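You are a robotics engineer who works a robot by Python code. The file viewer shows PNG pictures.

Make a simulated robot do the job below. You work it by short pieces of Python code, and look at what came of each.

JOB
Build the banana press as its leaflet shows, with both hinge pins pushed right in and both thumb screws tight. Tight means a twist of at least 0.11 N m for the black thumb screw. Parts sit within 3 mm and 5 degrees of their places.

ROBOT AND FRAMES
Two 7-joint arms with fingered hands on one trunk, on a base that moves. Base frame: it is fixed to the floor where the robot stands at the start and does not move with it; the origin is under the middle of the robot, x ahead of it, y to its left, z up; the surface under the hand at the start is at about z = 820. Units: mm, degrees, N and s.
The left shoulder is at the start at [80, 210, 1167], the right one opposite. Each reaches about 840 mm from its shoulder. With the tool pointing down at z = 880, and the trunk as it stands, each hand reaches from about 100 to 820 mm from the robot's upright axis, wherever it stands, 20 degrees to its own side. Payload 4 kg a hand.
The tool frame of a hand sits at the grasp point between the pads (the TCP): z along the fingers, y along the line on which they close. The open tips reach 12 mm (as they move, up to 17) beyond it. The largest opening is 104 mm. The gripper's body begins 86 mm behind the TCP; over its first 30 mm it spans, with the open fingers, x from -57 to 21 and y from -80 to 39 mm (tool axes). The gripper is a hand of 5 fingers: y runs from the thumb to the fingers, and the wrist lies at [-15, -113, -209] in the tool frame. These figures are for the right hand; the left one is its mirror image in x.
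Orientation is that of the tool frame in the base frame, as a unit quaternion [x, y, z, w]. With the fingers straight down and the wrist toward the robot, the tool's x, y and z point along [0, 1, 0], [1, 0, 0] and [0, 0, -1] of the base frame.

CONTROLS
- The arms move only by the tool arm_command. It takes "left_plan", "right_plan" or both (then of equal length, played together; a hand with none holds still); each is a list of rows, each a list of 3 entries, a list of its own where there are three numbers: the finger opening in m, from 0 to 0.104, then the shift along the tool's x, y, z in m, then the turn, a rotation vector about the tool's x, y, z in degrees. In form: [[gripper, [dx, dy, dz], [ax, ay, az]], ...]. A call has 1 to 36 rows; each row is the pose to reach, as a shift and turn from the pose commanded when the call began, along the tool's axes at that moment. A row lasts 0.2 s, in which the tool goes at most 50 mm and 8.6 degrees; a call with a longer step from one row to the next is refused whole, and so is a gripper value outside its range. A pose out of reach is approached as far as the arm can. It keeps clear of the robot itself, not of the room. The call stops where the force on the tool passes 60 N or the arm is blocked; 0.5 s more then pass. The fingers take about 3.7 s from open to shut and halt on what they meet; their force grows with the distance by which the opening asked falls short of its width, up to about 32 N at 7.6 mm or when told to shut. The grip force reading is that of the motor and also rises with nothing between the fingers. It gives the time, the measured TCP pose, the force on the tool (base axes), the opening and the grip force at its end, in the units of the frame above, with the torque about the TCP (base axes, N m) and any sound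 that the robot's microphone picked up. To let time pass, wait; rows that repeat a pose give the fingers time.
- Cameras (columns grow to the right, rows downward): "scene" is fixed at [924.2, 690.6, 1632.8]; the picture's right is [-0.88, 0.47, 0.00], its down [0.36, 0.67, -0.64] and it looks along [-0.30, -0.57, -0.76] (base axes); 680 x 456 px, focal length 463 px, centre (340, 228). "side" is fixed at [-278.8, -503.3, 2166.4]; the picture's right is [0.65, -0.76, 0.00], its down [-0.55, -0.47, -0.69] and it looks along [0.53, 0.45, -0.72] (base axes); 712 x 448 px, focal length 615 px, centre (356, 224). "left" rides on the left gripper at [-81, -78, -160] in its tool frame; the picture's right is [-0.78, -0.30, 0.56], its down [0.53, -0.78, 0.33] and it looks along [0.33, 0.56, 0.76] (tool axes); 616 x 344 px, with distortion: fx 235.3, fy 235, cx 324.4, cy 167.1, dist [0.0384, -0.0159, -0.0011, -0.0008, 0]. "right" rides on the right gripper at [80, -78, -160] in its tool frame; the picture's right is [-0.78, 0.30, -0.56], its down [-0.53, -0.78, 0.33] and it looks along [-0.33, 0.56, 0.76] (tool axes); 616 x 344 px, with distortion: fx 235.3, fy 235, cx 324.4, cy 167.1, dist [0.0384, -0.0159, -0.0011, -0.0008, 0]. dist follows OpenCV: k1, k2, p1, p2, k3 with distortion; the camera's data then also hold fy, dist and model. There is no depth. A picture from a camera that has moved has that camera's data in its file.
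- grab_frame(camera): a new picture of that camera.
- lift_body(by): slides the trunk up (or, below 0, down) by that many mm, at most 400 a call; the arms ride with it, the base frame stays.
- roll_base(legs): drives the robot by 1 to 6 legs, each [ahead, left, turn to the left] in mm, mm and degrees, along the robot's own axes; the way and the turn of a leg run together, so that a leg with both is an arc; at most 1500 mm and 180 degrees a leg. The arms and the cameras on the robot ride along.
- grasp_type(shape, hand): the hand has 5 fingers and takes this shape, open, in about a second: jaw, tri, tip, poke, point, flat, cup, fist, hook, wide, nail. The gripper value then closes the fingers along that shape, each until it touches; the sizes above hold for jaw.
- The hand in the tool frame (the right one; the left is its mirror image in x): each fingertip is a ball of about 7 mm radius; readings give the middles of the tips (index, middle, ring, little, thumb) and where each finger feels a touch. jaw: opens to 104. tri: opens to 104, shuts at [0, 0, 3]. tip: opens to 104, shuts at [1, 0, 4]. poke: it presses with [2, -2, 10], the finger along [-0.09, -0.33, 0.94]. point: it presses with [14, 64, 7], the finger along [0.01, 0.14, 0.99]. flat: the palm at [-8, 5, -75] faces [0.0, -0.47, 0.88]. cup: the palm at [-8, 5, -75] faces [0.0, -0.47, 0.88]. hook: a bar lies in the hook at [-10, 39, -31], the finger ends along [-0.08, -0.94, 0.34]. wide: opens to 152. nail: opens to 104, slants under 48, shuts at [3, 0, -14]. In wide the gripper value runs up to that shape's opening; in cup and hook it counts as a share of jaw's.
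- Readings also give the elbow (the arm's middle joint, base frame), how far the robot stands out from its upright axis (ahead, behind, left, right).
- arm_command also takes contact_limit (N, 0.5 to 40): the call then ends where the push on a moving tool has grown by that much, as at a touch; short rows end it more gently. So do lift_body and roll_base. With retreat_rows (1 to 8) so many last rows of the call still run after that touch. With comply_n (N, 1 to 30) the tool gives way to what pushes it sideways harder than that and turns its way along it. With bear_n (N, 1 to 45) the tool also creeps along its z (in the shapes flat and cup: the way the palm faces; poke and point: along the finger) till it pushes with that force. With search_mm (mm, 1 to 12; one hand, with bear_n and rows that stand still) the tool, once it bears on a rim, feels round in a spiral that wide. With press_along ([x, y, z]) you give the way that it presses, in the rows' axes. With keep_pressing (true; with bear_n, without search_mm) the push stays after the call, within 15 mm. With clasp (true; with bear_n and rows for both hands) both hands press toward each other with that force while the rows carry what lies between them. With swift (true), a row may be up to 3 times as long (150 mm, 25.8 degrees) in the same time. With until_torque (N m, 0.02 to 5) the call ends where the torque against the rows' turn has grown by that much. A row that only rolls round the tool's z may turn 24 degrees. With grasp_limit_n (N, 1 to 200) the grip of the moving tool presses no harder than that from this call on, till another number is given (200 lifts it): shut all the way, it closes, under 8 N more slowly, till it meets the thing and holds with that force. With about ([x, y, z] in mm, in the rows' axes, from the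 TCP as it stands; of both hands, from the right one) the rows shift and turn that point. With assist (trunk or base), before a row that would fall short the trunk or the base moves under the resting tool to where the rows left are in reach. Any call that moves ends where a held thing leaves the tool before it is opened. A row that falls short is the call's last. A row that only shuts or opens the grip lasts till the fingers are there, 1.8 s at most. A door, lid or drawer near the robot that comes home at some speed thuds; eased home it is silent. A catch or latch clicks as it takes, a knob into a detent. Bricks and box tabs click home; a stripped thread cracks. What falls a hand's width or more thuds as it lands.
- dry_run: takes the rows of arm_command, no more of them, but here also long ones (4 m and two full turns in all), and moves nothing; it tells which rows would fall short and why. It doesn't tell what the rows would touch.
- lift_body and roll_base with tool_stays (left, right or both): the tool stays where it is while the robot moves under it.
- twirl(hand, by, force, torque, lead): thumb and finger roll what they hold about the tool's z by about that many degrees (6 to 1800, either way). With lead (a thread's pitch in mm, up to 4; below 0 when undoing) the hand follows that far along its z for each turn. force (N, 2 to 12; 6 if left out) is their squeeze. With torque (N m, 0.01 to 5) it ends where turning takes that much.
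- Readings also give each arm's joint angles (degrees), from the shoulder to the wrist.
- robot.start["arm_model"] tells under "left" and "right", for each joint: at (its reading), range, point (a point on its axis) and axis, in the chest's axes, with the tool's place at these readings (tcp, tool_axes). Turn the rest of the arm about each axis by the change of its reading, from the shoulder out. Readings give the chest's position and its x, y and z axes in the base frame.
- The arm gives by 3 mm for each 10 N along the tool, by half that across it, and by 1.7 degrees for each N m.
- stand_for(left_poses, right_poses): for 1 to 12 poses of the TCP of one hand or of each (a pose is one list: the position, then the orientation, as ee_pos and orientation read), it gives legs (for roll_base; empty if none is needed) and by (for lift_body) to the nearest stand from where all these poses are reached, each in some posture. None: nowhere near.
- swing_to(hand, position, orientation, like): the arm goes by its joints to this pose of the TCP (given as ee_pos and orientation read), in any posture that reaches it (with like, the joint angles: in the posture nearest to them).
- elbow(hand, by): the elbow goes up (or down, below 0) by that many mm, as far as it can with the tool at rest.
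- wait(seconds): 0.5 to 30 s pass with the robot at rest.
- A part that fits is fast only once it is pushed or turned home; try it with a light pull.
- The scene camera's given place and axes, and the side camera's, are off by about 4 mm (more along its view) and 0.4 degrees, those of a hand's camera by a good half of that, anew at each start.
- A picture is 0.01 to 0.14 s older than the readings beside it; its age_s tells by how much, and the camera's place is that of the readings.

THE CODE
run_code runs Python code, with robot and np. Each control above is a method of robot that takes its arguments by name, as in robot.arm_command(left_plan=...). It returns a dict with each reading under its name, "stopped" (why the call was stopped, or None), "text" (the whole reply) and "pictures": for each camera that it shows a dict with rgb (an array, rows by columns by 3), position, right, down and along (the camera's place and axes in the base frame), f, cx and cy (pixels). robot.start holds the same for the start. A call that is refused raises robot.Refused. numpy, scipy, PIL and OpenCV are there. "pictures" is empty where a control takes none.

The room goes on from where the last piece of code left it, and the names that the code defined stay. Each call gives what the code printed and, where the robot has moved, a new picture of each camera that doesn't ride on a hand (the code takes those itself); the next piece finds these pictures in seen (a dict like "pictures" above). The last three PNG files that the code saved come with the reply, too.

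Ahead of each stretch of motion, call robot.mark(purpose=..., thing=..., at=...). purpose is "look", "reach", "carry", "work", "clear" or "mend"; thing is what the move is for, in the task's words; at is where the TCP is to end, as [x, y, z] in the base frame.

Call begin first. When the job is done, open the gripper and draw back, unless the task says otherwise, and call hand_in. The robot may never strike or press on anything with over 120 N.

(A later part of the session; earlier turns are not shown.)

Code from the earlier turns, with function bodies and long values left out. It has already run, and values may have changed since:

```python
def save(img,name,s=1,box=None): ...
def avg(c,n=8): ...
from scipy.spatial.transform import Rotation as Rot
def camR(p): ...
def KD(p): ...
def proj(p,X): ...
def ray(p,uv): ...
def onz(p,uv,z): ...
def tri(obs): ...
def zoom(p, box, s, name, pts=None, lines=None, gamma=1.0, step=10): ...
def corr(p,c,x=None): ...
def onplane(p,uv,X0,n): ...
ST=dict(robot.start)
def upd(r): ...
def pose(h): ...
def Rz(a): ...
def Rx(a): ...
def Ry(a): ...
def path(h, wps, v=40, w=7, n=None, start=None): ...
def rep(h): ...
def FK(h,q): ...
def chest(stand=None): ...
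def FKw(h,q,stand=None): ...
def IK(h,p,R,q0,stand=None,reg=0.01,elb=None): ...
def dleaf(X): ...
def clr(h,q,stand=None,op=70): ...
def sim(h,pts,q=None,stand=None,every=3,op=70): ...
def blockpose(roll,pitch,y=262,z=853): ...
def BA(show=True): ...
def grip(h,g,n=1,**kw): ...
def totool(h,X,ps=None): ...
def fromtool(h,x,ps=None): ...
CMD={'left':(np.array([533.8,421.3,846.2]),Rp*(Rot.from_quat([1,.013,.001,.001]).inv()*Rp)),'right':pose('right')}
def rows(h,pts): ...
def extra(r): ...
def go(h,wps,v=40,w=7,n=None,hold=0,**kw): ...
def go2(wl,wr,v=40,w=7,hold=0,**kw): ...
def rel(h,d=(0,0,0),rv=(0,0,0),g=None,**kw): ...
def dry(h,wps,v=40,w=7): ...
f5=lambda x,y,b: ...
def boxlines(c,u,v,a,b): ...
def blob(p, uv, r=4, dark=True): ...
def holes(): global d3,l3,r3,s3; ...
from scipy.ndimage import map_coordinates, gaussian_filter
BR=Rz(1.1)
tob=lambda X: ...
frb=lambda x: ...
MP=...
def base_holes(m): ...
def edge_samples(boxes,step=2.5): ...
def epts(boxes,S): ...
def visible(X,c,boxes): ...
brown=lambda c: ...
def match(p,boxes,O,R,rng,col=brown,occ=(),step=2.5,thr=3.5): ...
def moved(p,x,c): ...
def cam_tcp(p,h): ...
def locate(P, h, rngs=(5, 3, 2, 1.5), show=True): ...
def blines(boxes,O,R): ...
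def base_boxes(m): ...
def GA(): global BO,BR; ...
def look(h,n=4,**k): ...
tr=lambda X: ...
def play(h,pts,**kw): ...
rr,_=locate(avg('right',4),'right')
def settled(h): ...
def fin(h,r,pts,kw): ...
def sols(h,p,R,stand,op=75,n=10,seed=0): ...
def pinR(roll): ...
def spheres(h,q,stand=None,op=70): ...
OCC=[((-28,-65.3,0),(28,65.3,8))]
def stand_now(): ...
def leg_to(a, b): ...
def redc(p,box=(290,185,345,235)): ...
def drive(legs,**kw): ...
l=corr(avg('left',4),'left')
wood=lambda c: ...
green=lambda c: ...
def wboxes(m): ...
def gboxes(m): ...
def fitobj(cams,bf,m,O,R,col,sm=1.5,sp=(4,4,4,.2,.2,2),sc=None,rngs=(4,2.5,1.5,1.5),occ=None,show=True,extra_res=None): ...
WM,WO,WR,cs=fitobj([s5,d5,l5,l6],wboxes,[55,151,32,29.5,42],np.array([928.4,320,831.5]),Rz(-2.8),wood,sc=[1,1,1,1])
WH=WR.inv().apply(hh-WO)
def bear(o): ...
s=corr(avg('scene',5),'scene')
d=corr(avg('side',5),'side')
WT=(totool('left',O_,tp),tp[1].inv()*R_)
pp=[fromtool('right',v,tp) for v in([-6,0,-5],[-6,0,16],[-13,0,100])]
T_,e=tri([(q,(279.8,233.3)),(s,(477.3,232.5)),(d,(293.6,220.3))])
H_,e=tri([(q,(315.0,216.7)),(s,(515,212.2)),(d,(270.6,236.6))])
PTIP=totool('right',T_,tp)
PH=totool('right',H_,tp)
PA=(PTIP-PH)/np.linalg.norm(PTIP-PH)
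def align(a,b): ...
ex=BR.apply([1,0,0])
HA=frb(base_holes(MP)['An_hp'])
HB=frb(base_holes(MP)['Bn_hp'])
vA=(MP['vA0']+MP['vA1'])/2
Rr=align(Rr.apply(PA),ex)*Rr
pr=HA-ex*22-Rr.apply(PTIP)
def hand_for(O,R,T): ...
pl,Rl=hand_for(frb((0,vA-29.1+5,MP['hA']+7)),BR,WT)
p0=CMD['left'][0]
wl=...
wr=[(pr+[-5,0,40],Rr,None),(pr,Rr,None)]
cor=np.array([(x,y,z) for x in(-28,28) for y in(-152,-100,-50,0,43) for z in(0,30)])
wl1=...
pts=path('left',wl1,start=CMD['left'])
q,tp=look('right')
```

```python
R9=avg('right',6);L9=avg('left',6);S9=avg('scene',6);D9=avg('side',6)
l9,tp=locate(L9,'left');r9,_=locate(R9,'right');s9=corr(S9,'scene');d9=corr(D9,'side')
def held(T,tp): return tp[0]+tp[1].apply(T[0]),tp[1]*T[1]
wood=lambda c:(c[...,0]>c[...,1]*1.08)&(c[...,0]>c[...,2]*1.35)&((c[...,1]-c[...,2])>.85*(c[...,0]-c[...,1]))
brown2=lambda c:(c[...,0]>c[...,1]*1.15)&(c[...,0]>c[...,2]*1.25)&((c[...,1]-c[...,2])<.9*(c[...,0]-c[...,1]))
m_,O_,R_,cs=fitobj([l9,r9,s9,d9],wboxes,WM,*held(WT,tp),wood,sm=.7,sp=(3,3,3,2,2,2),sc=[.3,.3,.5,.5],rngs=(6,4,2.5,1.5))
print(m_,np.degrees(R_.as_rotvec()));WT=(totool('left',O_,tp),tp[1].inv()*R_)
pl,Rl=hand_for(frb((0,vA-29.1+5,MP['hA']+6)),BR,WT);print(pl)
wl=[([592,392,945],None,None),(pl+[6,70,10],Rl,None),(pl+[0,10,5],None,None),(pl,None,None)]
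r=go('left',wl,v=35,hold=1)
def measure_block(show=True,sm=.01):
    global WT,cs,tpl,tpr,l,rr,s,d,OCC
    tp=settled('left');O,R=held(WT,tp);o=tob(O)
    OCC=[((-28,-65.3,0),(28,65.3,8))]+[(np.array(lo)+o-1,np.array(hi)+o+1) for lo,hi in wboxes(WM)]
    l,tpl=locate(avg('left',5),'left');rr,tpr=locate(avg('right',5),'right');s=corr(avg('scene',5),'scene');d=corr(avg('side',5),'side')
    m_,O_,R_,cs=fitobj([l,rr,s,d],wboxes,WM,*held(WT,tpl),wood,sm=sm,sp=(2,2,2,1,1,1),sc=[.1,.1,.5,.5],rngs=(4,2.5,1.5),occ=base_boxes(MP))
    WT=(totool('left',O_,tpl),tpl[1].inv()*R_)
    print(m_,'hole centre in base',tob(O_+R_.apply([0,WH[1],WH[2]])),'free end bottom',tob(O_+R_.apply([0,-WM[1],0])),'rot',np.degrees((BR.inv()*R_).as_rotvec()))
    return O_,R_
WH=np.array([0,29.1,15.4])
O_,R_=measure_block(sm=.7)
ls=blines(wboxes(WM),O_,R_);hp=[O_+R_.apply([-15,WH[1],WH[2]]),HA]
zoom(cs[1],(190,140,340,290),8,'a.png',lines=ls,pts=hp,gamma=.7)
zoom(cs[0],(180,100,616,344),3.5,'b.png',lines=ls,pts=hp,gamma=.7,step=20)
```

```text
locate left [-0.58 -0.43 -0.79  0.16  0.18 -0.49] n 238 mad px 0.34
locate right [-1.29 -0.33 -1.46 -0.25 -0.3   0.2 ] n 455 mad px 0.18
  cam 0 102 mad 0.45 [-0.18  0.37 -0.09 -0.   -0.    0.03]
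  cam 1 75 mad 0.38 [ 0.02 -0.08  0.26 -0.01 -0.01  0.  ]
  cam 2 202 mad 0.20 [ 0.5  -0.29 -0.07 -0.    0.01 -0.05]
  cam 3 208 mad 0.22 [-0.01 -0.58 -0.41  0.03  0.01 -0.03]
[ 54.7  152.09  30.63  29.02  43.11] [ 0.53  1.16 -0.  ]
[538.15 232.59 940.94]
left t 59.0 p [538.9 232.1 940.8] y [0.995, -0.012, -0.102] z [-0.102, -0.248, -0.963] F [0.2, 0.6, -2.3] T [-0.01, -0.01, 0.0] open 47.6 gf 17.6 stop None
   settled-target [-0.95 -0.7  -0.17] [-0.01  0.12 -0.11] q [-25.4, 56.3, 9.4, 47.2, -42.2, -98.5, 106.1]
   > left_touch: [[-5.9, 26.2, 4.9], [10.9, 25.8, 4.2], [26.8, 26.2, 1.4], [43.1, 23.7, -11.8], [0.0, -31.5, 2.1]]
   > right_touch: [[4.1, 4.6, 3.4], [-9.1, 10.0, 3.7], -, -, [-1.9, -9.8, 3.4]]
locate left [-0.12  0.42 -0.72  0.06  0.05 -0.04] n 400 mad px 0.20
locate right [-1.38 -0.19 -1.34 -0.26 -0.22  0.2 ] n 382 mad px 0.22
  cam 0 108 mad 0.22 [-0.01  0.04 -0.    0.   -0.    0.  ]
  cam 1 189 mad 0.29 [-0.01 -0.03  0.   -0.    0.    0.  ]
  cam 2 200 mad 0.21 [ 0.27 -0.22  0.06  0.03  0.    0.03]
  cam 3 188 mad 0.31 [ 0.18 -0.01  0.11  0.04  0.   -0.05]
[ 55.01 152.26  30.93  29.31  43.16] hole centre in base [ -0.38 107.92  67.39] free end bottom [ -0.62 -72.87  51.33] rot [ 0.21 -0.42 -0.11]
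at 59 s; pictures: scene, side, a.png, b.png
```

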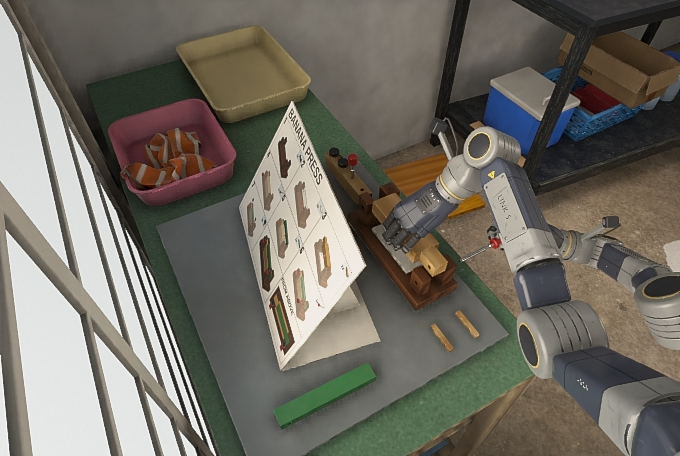

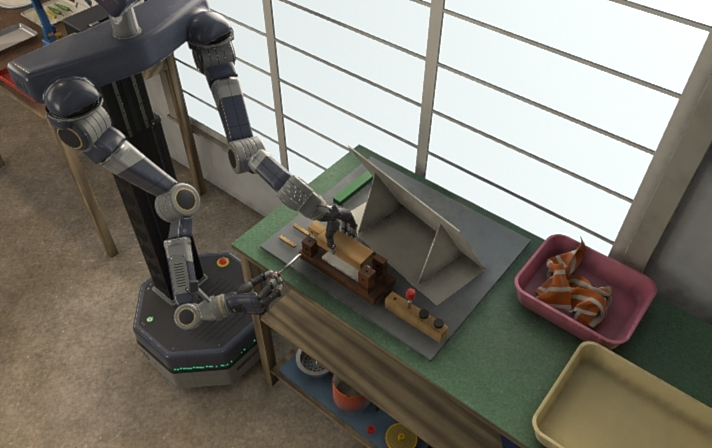

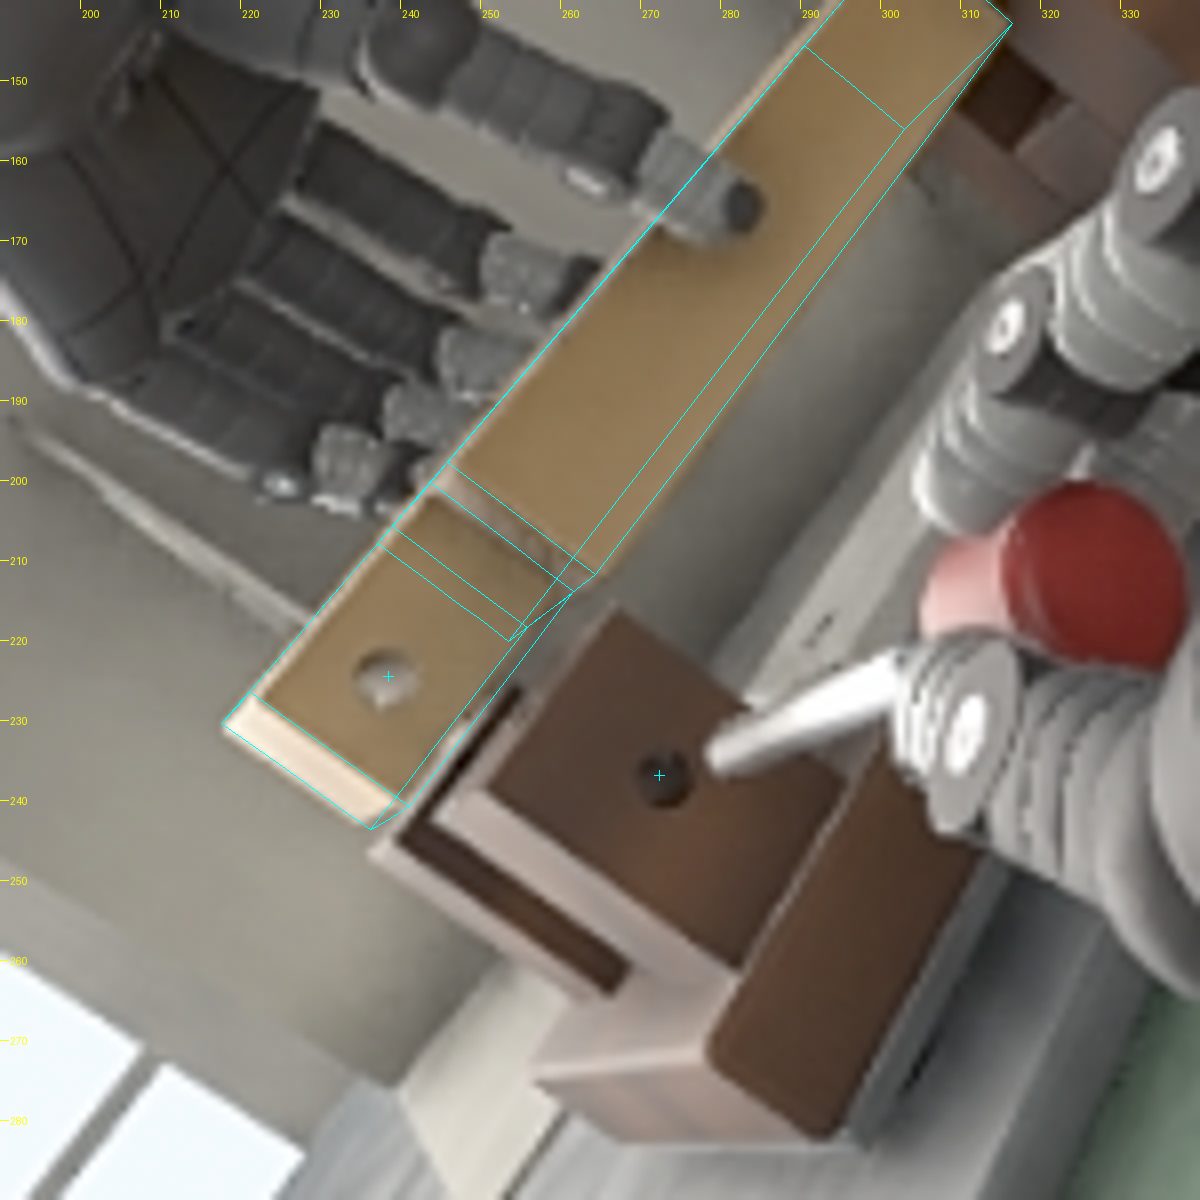

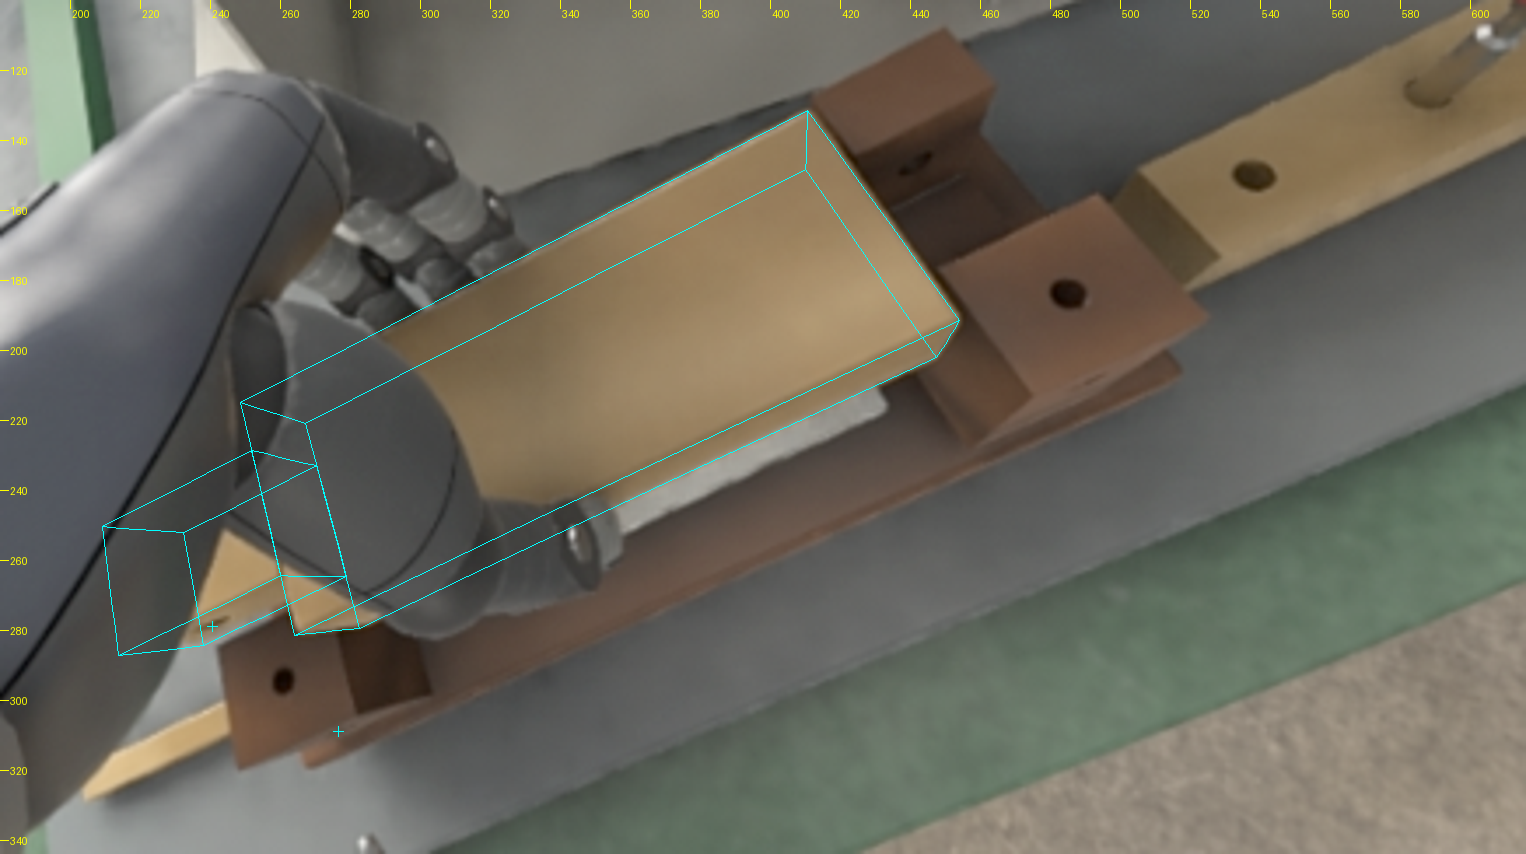

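```python
WM=np.array([55.1,152.1,30.8,29.5,43.1])
h=tob(onplane(cs[1],blob(rr,(272.9,237.2),5.5),HA,ex));print('post hole',h)
h2=R_.inv().apply(onplane(cs[1],(238.15,224.7),O_+R_.apply([-14.8,0,0]),R_.apply([1,0,0]))-O_);print('block hole',h2)
print('B hole',tob(onplane(cs[1],blob(rr,proj(rr,HB),4),HB,ex)))
WH=np.array([0,h2[1],h2[2]]);zA=h[2];vAh=h[1]
def correct(h,tp,Xnow,Xwant,dR):
    # the commanded pose that moves point Xnow to Xwant and turns by dR about it
    p,R=CMD[h];return p+(Xwant+dR.apply(tp[0]-Xnow))-tp[0],dR*R
Xh=O_+R_.apply(WH);dR=BR*R_.inv()
a=correct('left',tpl,Xh,frb((0,vAh+3.5,65)),dR);b=correct('left',tpl,Xh,frb((0,vAh+3,52)),dR);c=correct('left',tpl,Xh,frb((0,vAh+.3,zA)),dR)
r=go('left',[(*a,None),(*b,None),(*c,None)],v=4.5,contact_limit=4)
O_,R_=measure_block()
ls=blines(wboxes(WM),O_,R_);hp=[O_+R_.apply([-15,WH[1],WH[2]]),HA]
zoom(cs[1],(220,170,340,290),10,'a.png',lines=ls,pts=hp,gamma=.7)
zoom(cs[0],(180,100,616,344),3.5,'b.png',lines=ls,pts=hp,gamma=.7,step=20)
```

```text
post hole [-45.56 103.96  26.06]
block hole [-14.8   29.48  15.78]
B hole [-45.56 -95.62  50.76]
left t 61.8 p [539.  228.  900.3] y [0.994, -0.004, -0.106] z [-0.104, -0.254, -0.962] F [0.0, -0.2, -2.3] T [0.0, 0.0, -0.03] open 47.4 gf 17.9 stop None
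   settled-target [ 0.24 -0.87 -0.22] [-0.26 -0.19  0.25] q [-24.9, 54.6, 9.7, 42.2, -41.7, -93.0, 110.5]
   > left_touch: [[-6.6, 26.0, 5.1], [11.2, 26.0, 3.9], [27.0, 25.7, 0.6], [43.0, 24.3, -12.0], [-0.7, -30.0, 1.8]]
   > right_touch: [[3.0, 5.3, 3.1], [-9.1, 10.8, 4.3], -, -, [-1.2, -9.8, 2.9]]
locate left [-0.78  0.51  0.19  0.13  0.08  0.  ] n 445 mad px 0.21
locate right [-1.33 -0.03 -1.63 -0.32 -0.3   0.13] n 364 mad px 0.17
  cam 0 98 mad 0.24 [ 0.01 -0.    0.02 -0.   -0.    0.  ]
  cam 1 104 mad 0.22 [-0.01  0.   -0.04  0.    0.   -0.  ]
  cam 2 152 mad 0.20 [-0.   -0.19  0.24 -0.03 -0.   -0.02]
  cam 3 118 mad 0.30 [-0.04  0.26  0.1  -0.   -0.   -0.  ]
[ 55.1 152.1  30.8  29.5  43.1] hole centre in base [ -0.11 104.    25.31] free end bottom [  1.25 -77.81  12.6 ] rot [-0.97 -0.56  0.39]
at 62 s; pictures: scene, side, a.png, b.png
```

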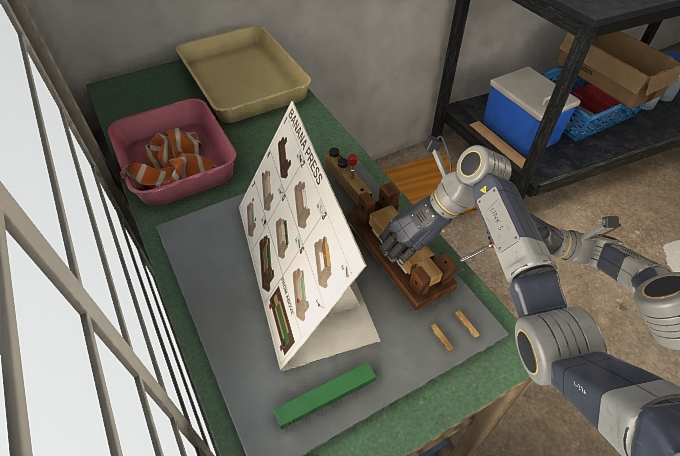

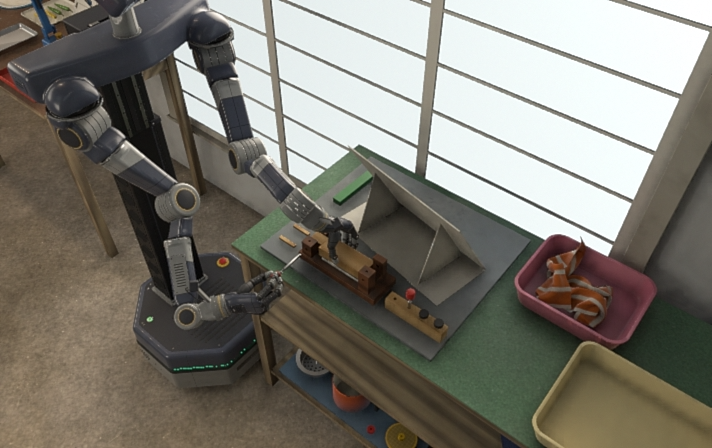

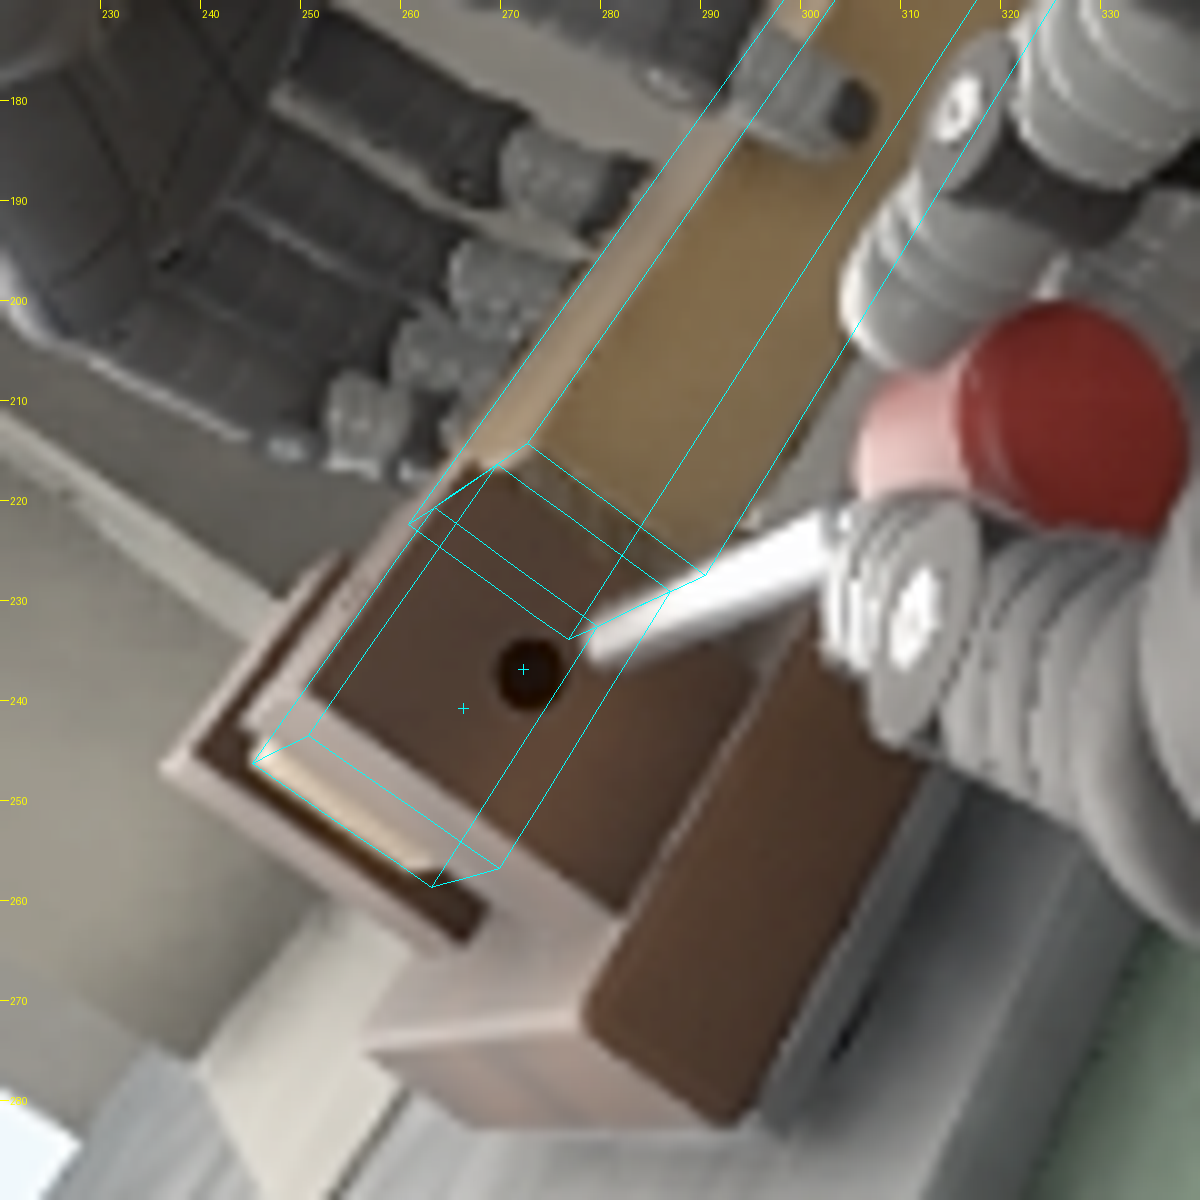

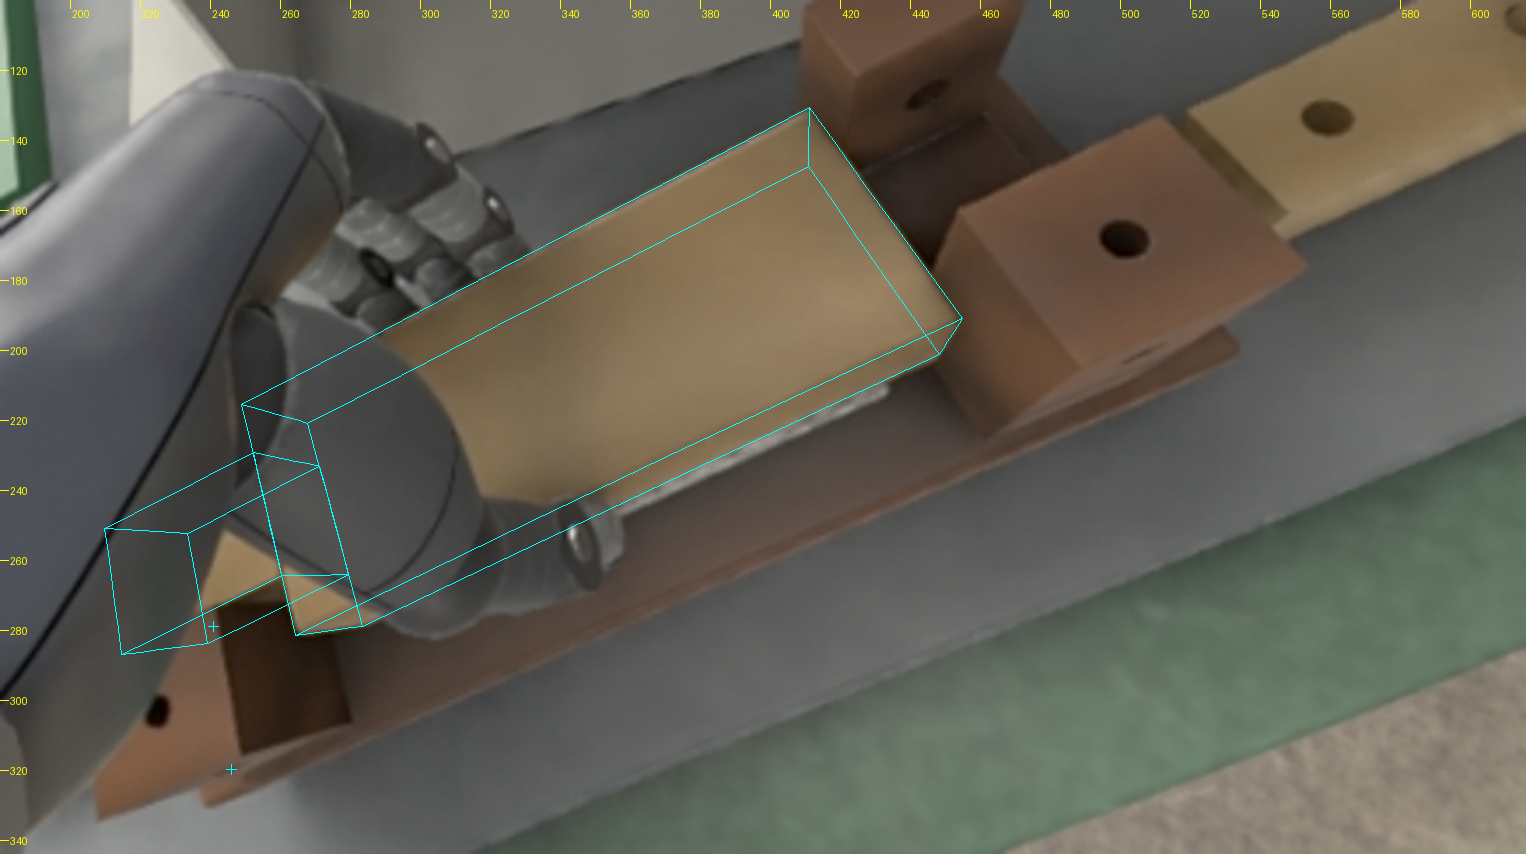

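```python
HA=frb((MP['un0'],104.1,26.2))
print('tip now',tob(fromtool('right',PTIP,tpr)),BR.inv().apply(tpr[1].apply(PA)))
a=correct('left',tpl,O_+R_.apply(WH),frb((0,104.2,26.1)),Rx(.3))
b=correct('right',tpr,fromtool('right',PTIP,tpr),HA-ex*5,align(tpr[1].apply(PA),ex))
robot.mark(purpose="carry",thing="first hinge pin",at=(b[0]+ex*90).tolist())
r=go2([(*a,None)],[(*b,None)],v=12)
O_,R_=measure_block()
pp=[fromtool('right',PTIP,tpr),fromtool('right',PH,tpr),HA]
zoom(cs[1],(255,195,345,260),14,'a.png',pts=pp,gamma=.9)
zoom(cs[0],(215,290,285,344),16,'b.png',pts=pp,gamma=.7)
zoom(d,(265,230,325,285),16,'c.png',pts=pp,gamma=.8)
```

```text
tip now [-69.03 104.08  26.24] [1.   0.   0.01]
left t 63.6 p [538.7 229.2 899.2] y [0.994, -0.003, -0.108] z [-0.105, -0.244, -0.964] F [0.0, -0.5, -2.1] T [0.01, -0.01, -0.03] open 47.4 gf 18.3 stop None
   settled-target [-0.6   0.7  -1.29] [ 0.1  -0.18  0.26] q [-24.9, 55.0, 9.8, 41.7, -41.6, -93.3, 110.2]
right t 63.6 p [382.2 322.6 897.4] y [0.011, -0.984, 0.177] z [0.997, 0.025, 0.076] F [0.5, 0.4, 0.4] T [0.01, -0.01, 0.01] open 10.2 gf 11.8 stop None
   settled-target [ 0.16  1.88 -1.77] [-0.14  0.09  0.1 ] q [-26.5, 40.3, 97.8, 44.4, 45.1, -94.3, -42.9]
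   > left_touch: [[-5.7, 26.4, 4.9], [11.0, 25.6, 4.3], [27.3, 26.2, 1.7], [42.6, 24.5, -12.1], [-0.7, -31.4, 2.3]]
   > right_touch: [[2.6, 4.5, 2.5], [-8.7, 11.7, 4.7], -, -, [-2.2, -9.6, 2.8]]
locate left [-0.63 -0.44  1.13  0.07  0.19 -0.05] n 447 mad px 0.26
locate right [-0.29 -1.89  0.35 -0.41 -0.36  0.16] n 358 mad px 0.15
  cam 0 98 mad 0.21 [ 0.01  0.01  0.01 -0.   -0.    0.  ]
  cam 1 102 mad 0.17 [-0.01 -0.01 -0.03  0.    0.   -0.  ]
  cam 2 152 mad 0.21 [ 0.01 -0.24  0.25 -0.02  0.   -0.01]
  cam 3 117 mad 0.31 [-0.04  0.26  0.1  -0.   -0.   -0.  ]
[ 55.1 152.1  30.8  29.5  43.1] hole centre in base [ -0.46 104.9   26.34] free end bottom [  0.53 -76.79  12.01] rot [-0.45 -0.64  0.26]
at 64 s; pictures: scene, side, a.png, b.png, c.png
```

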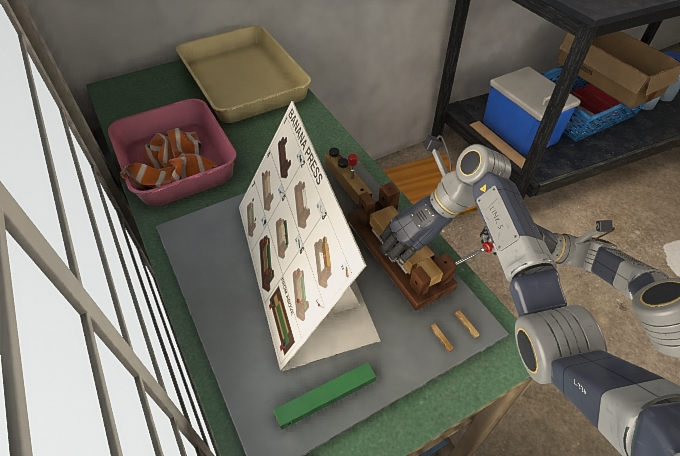

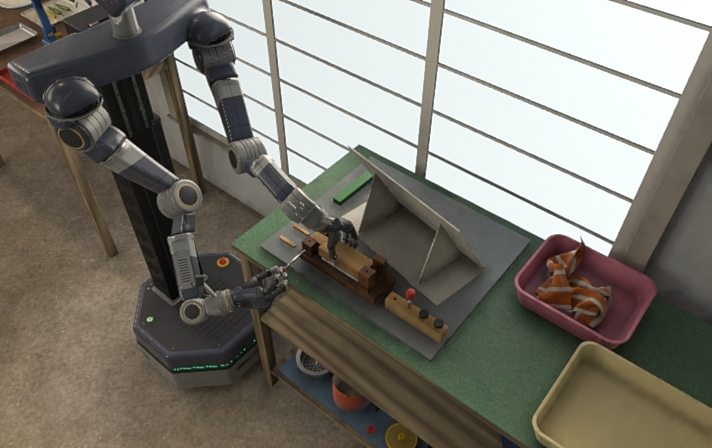

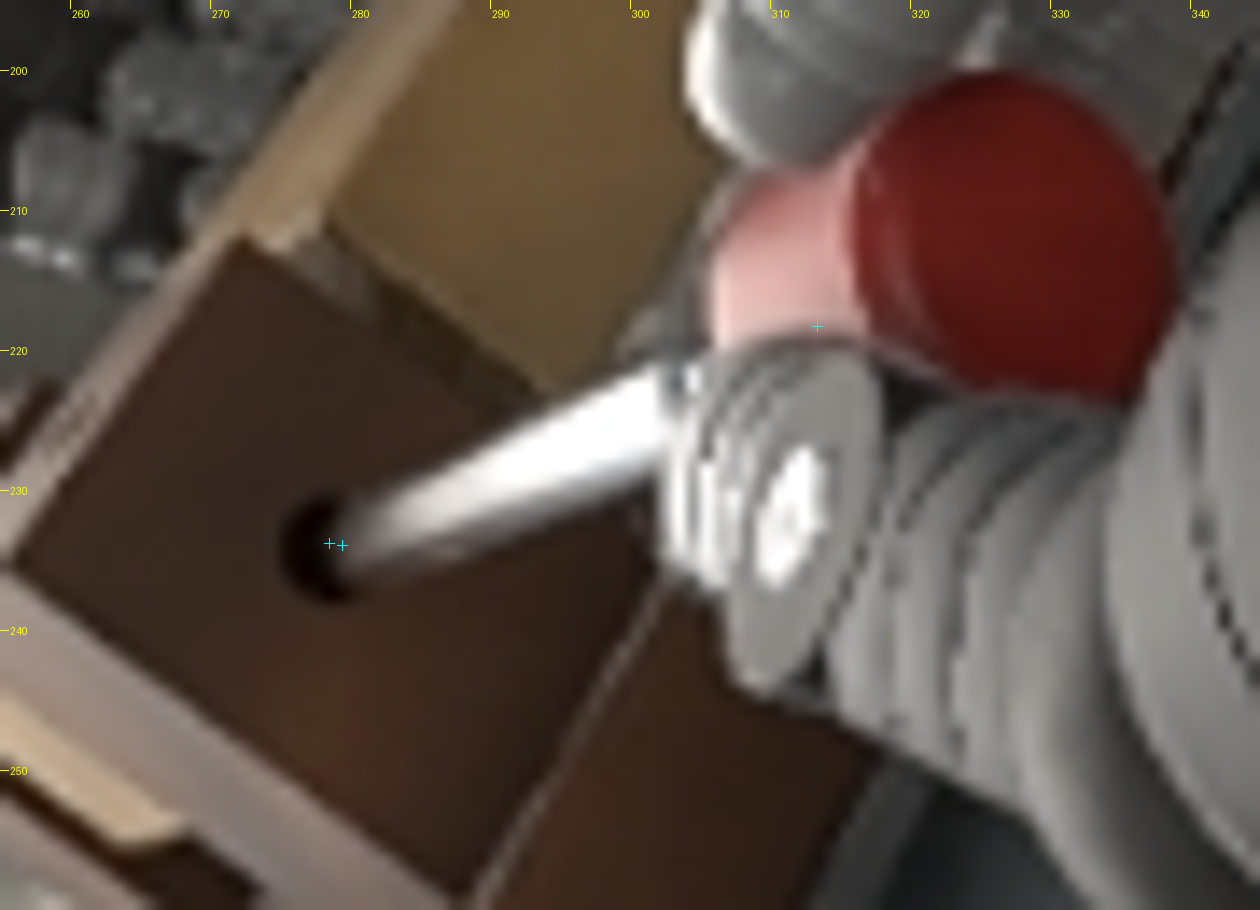

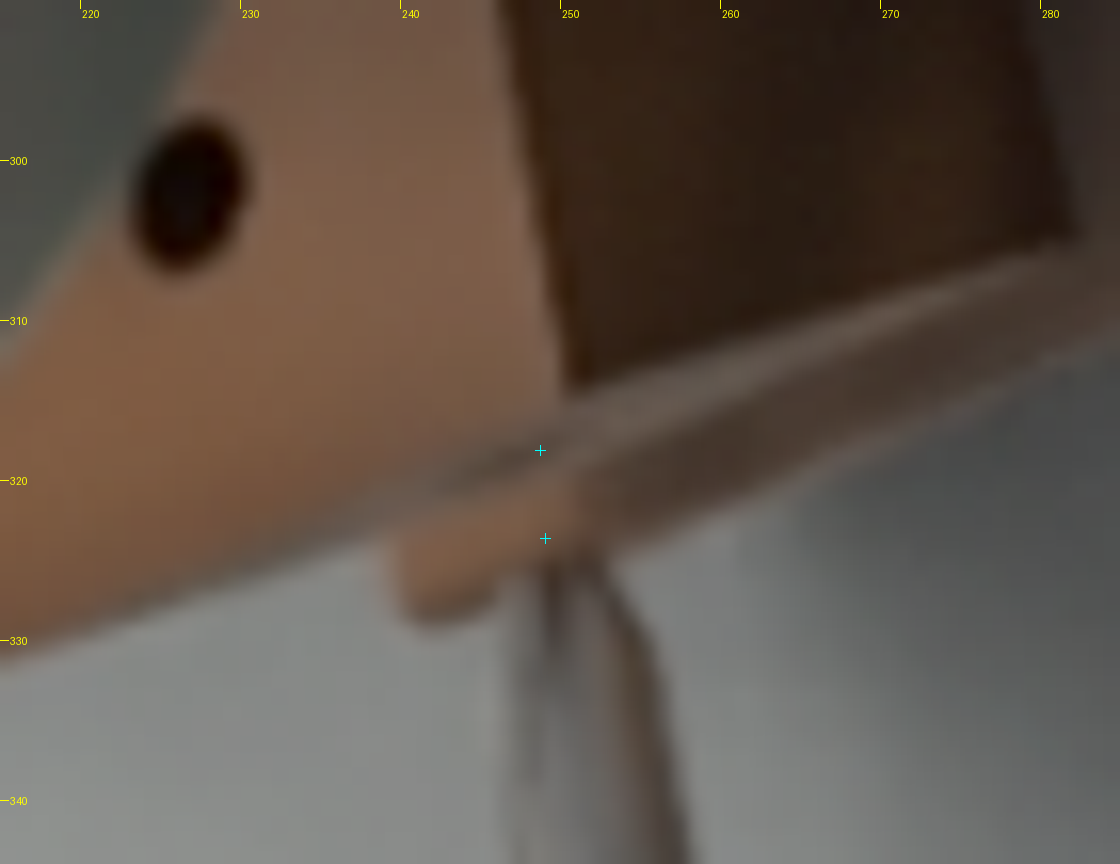

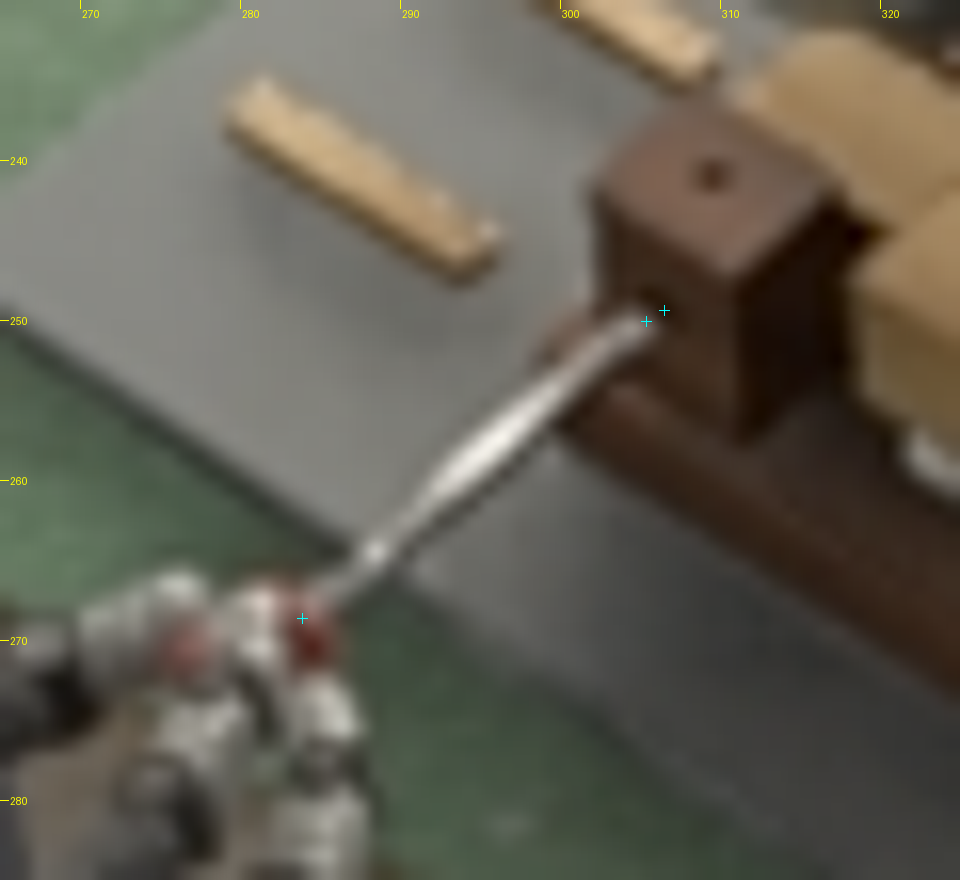

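```python
def axis_from(views,us):
    # each view: camera and two pixels on the shaft's centre line; gives (v,z) of the line at base u values
    out=[]
    for u in us:
        A=[];b=[]
        for p,a_,b_,w in views:
            n=np.cross(ray(p,a_),ray(p,b_));n=BR.inv().apply(n/np.linalg.norm(n));c=tob(p['position']);A.append(w*n[1:]);b.append(w*(n@c-n[0]*u))
        out.append(np.r_[u,np.linalg.lstsq(np.array(A),np.array(b),rcond=None)[0]])
    return np.array(out)
def edges_across(p,a,b,ts,half,name=None):
    a=np.array(a,float);b=np.array(b,float);t=(b-a)/np.linalg.norm(b-a);n=np.array([-t[1],t[0]]);s=np.arange(-half,half+.01,.1)
    L=np.linalg.norm(b-a);Q=a[None,None]+t*np.arange(ts[0]*L,ts[1]*L,.1)[None,:,None]+n*s[:,None,None]-.5
    im=np.stack([map_coordinates(p['rgb'][...,c].astype(float),[Q[...,1],Q[...,0]],order=3,mode='nearest') for c in range(3)],-1)
    im=(255*(np.clip(im,0,255)/255)**.55).astype(np.uint8);im[len(s)//2,::6]=(0,255,255);return im
def strip(p,X0,X1,half=10):
    # picture resampled along a 3D line, 10 px per mm, in the plane facing the camera
    t=(X1-X0);L=np.linalg.norm(t);t/=L;n=np.cross(t,p['position']-X0);n/=np.linalg.norm(n)
    a=np.arange(0,L,.1);s=np.arange(-half,half+.01,.1);X=X0+t*a[None,:,None]+n*s[:,None,None]
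    uv=proj(p,X.reshape(-1,3)).reshape(len(s),len(a),2)-.5
    im=np.stack([map_coordinates(p['rgb'][...,c].astype(float),[uv[...,1],uv[...,0]],order=3) for c in range(3)],-1)
    im=(255*(np.clip(im,0,255)/255)**.6).astype(np.uint8);m=len(s)//2;im[m,::6]=(0,255,255);im[m-40,::10]=(255,255,0);im[m+40,::10]=(255,255,0)
    print('down in strip =',BR.inv().apply(n));return im
def strips(cams,X0,X1,name='a.png',half=12): save(np.vstack([strip(p,X0,X1,half) for p in cams]),name)
strips([cs[1],cs[0],s,d],HA-ex*115,HA+ex*20)
print(axis_from([(cs[0],(252.2,344),(251.0,330),1),(cs[1],(280.5,234.3),(302,224.8),1)],[-45.6,-65]))
print('hole',tob(tri([(cs[0],(247.2,318.6)),(cs[1],(278.7,234.2))])[0]),proj(cs[0],frb(base_holes(MP)['An_h'])),blob(l,(226.8,302),6))
```

```text
down in strip = [ 0.   -0.52  0.85]
down in strip = [-0.   -0.82 -0.57]
down in strip = [ 0.   -0.9   0.44]
down in strip = [-0.   -0.84 -0.54]
[[-45.6  104.14  24.6 ]
 [-65.   105.75  25.56]]
hole [-45.6  104.86  26.21] [227.11 302.14] [226.14 301.69]
at 64 s; pictures: a.png
```

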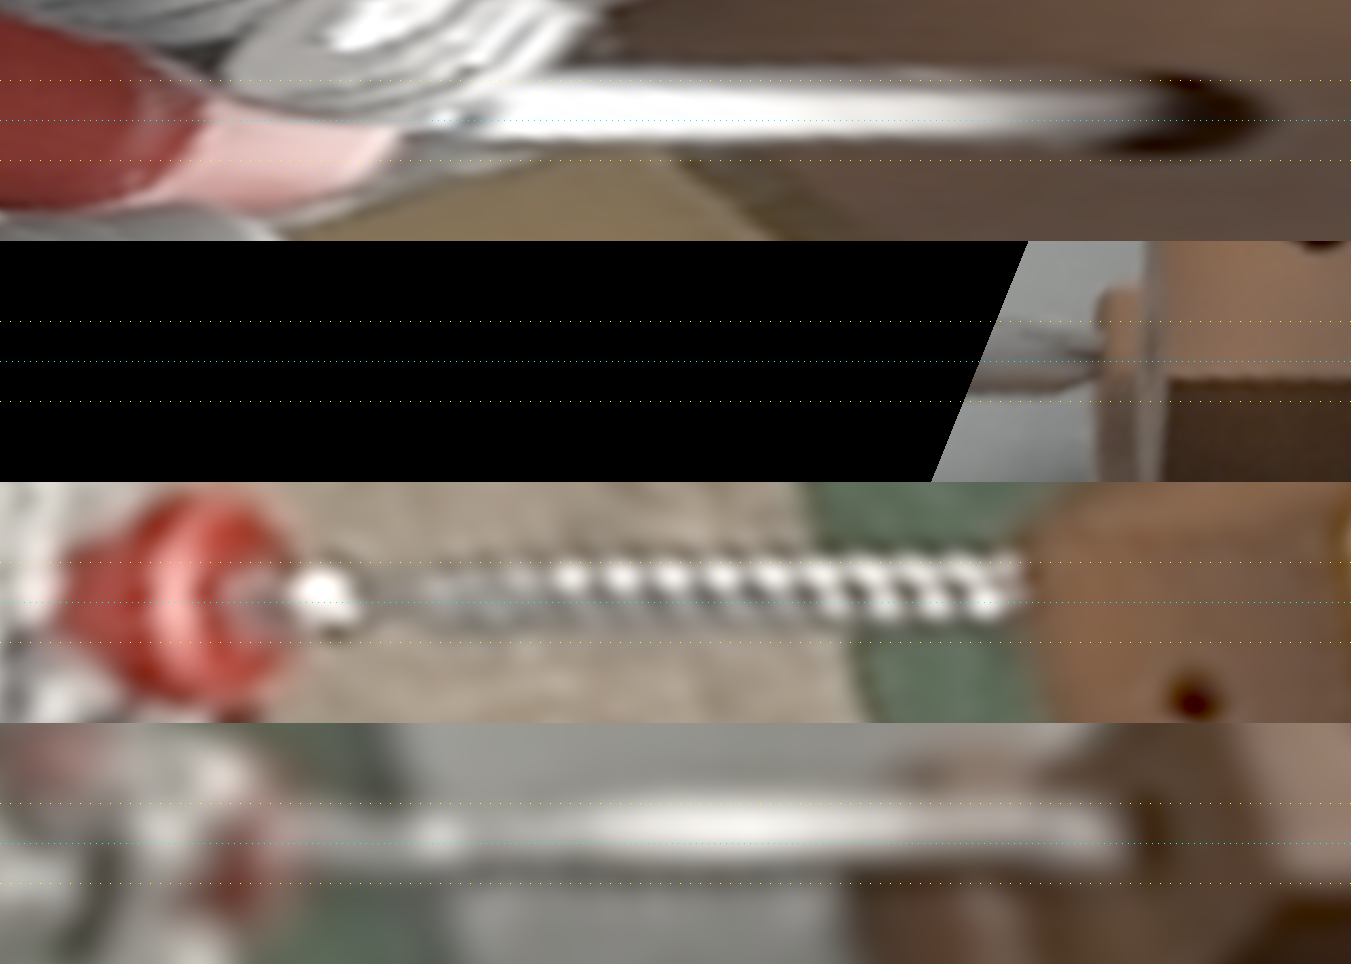

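```python
HA=frb((MP['un0'],104.8,26.3))
p,R=CMD['right'];pA0=p.copy()
robot.mark(purpose="work",thing="first hinge pin",at=(p+ex*90).tolist())
r=go('right',[(p+ex*3+[0,0,.9],None,None),(p+ex*93+[0,0,.9],None,None)],v=4.6,contact_limit=4)
print((CMD['right'][0]-pA0)@ex, ST['left_wrist_force'])
O_,R_=measure_block()
print('head front',tob(fromtool('right',PH,tpr)))
strips([cs[1],cs[0],s,d],HA-ex*60,HA+ex*90)
zoom(cs[1],(220,150,380,290),8,'b.png',pts=[HA],gamma=.7)
```

```text
right t 68.9 p [471.7 324.1 897.6] y [0.011, -0.984, 0.177] z [0.997, 0.025, 0.076] F [-1.4, -0.4, 0.4] T [0.01, 0.02, -0.01] open 10.6 gf 12.1 stop stopped in row 23 (right hand): the force on the tool changed by as much as was asked; the commanded pose now lies on the row's line, as far along as the tool got
   settled-target [-1.67 -0.35 -2.12] [-0.28 -0.01  0.01] q [-40.3, 42.7, 103.8, 44.4, 47.8, -85.4, -47.3]
   > left_touch: [[-6.3, 25.7, 5.6], [10.3, 26.2, 4.3], [27.2, 25.7, 1.2], [43.3, 23.9, -12.1], [-0.7, -31.3, 2.5]]
   > right_touch: [[3.6, 5.0, 3.1], [-8.9, 11.1, 3.5], -, -, [-2.4, -10.5, 3.2]]
   > stopped in row 23 (right hand): the force on the tool changed by as much as was asked; the commanded pose now lies on the row's line, as far along as the tool got
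91.32381228079956 [0.4, 0.4, -2.5]
locate left [-0.58 -0.47  1.12  0.05  0.1  -0.08] n 437 mad px 0.24
locate right [-0.47  0.59  0.41 -0.32 -0.06  0.1 ] n 385 mad px 0.16
  cam 0 99 mad 0.26 [ 0.01 -0.    0.02  0.   -0.    0.  ]
  cam 1 85 mad 0.14 [-0.01 -0.01 -0.03  0.    0.    0.  ]
  cam 2 151 mad 0.20 [ 0.05 -0.08  0.19 -0.03  0.   -0.  ]
  cam 3 115 mad 0.32 [-0.09  0.32  0.1   0.   -0.   -0.01]
[ 55.1 152.1  30.8  29.5  43.1] hole centre in base [ -0.54 104.77  25.65] free end bottom [  0.47 -77.03  12.67] rot [-0.88 -0.43  0.29]
head front [-43.7  104.87  26.57]
down in strip = [-0.   -0.53  0.85]
down in strip = [ 0.   -0.82 -0.57]
down in strip = [-0.   -0.9   0.44]
down in strip = [ 0.   -0.84 -0.54]
at 69 s; pictures: scene, side, a.png, b.png
```

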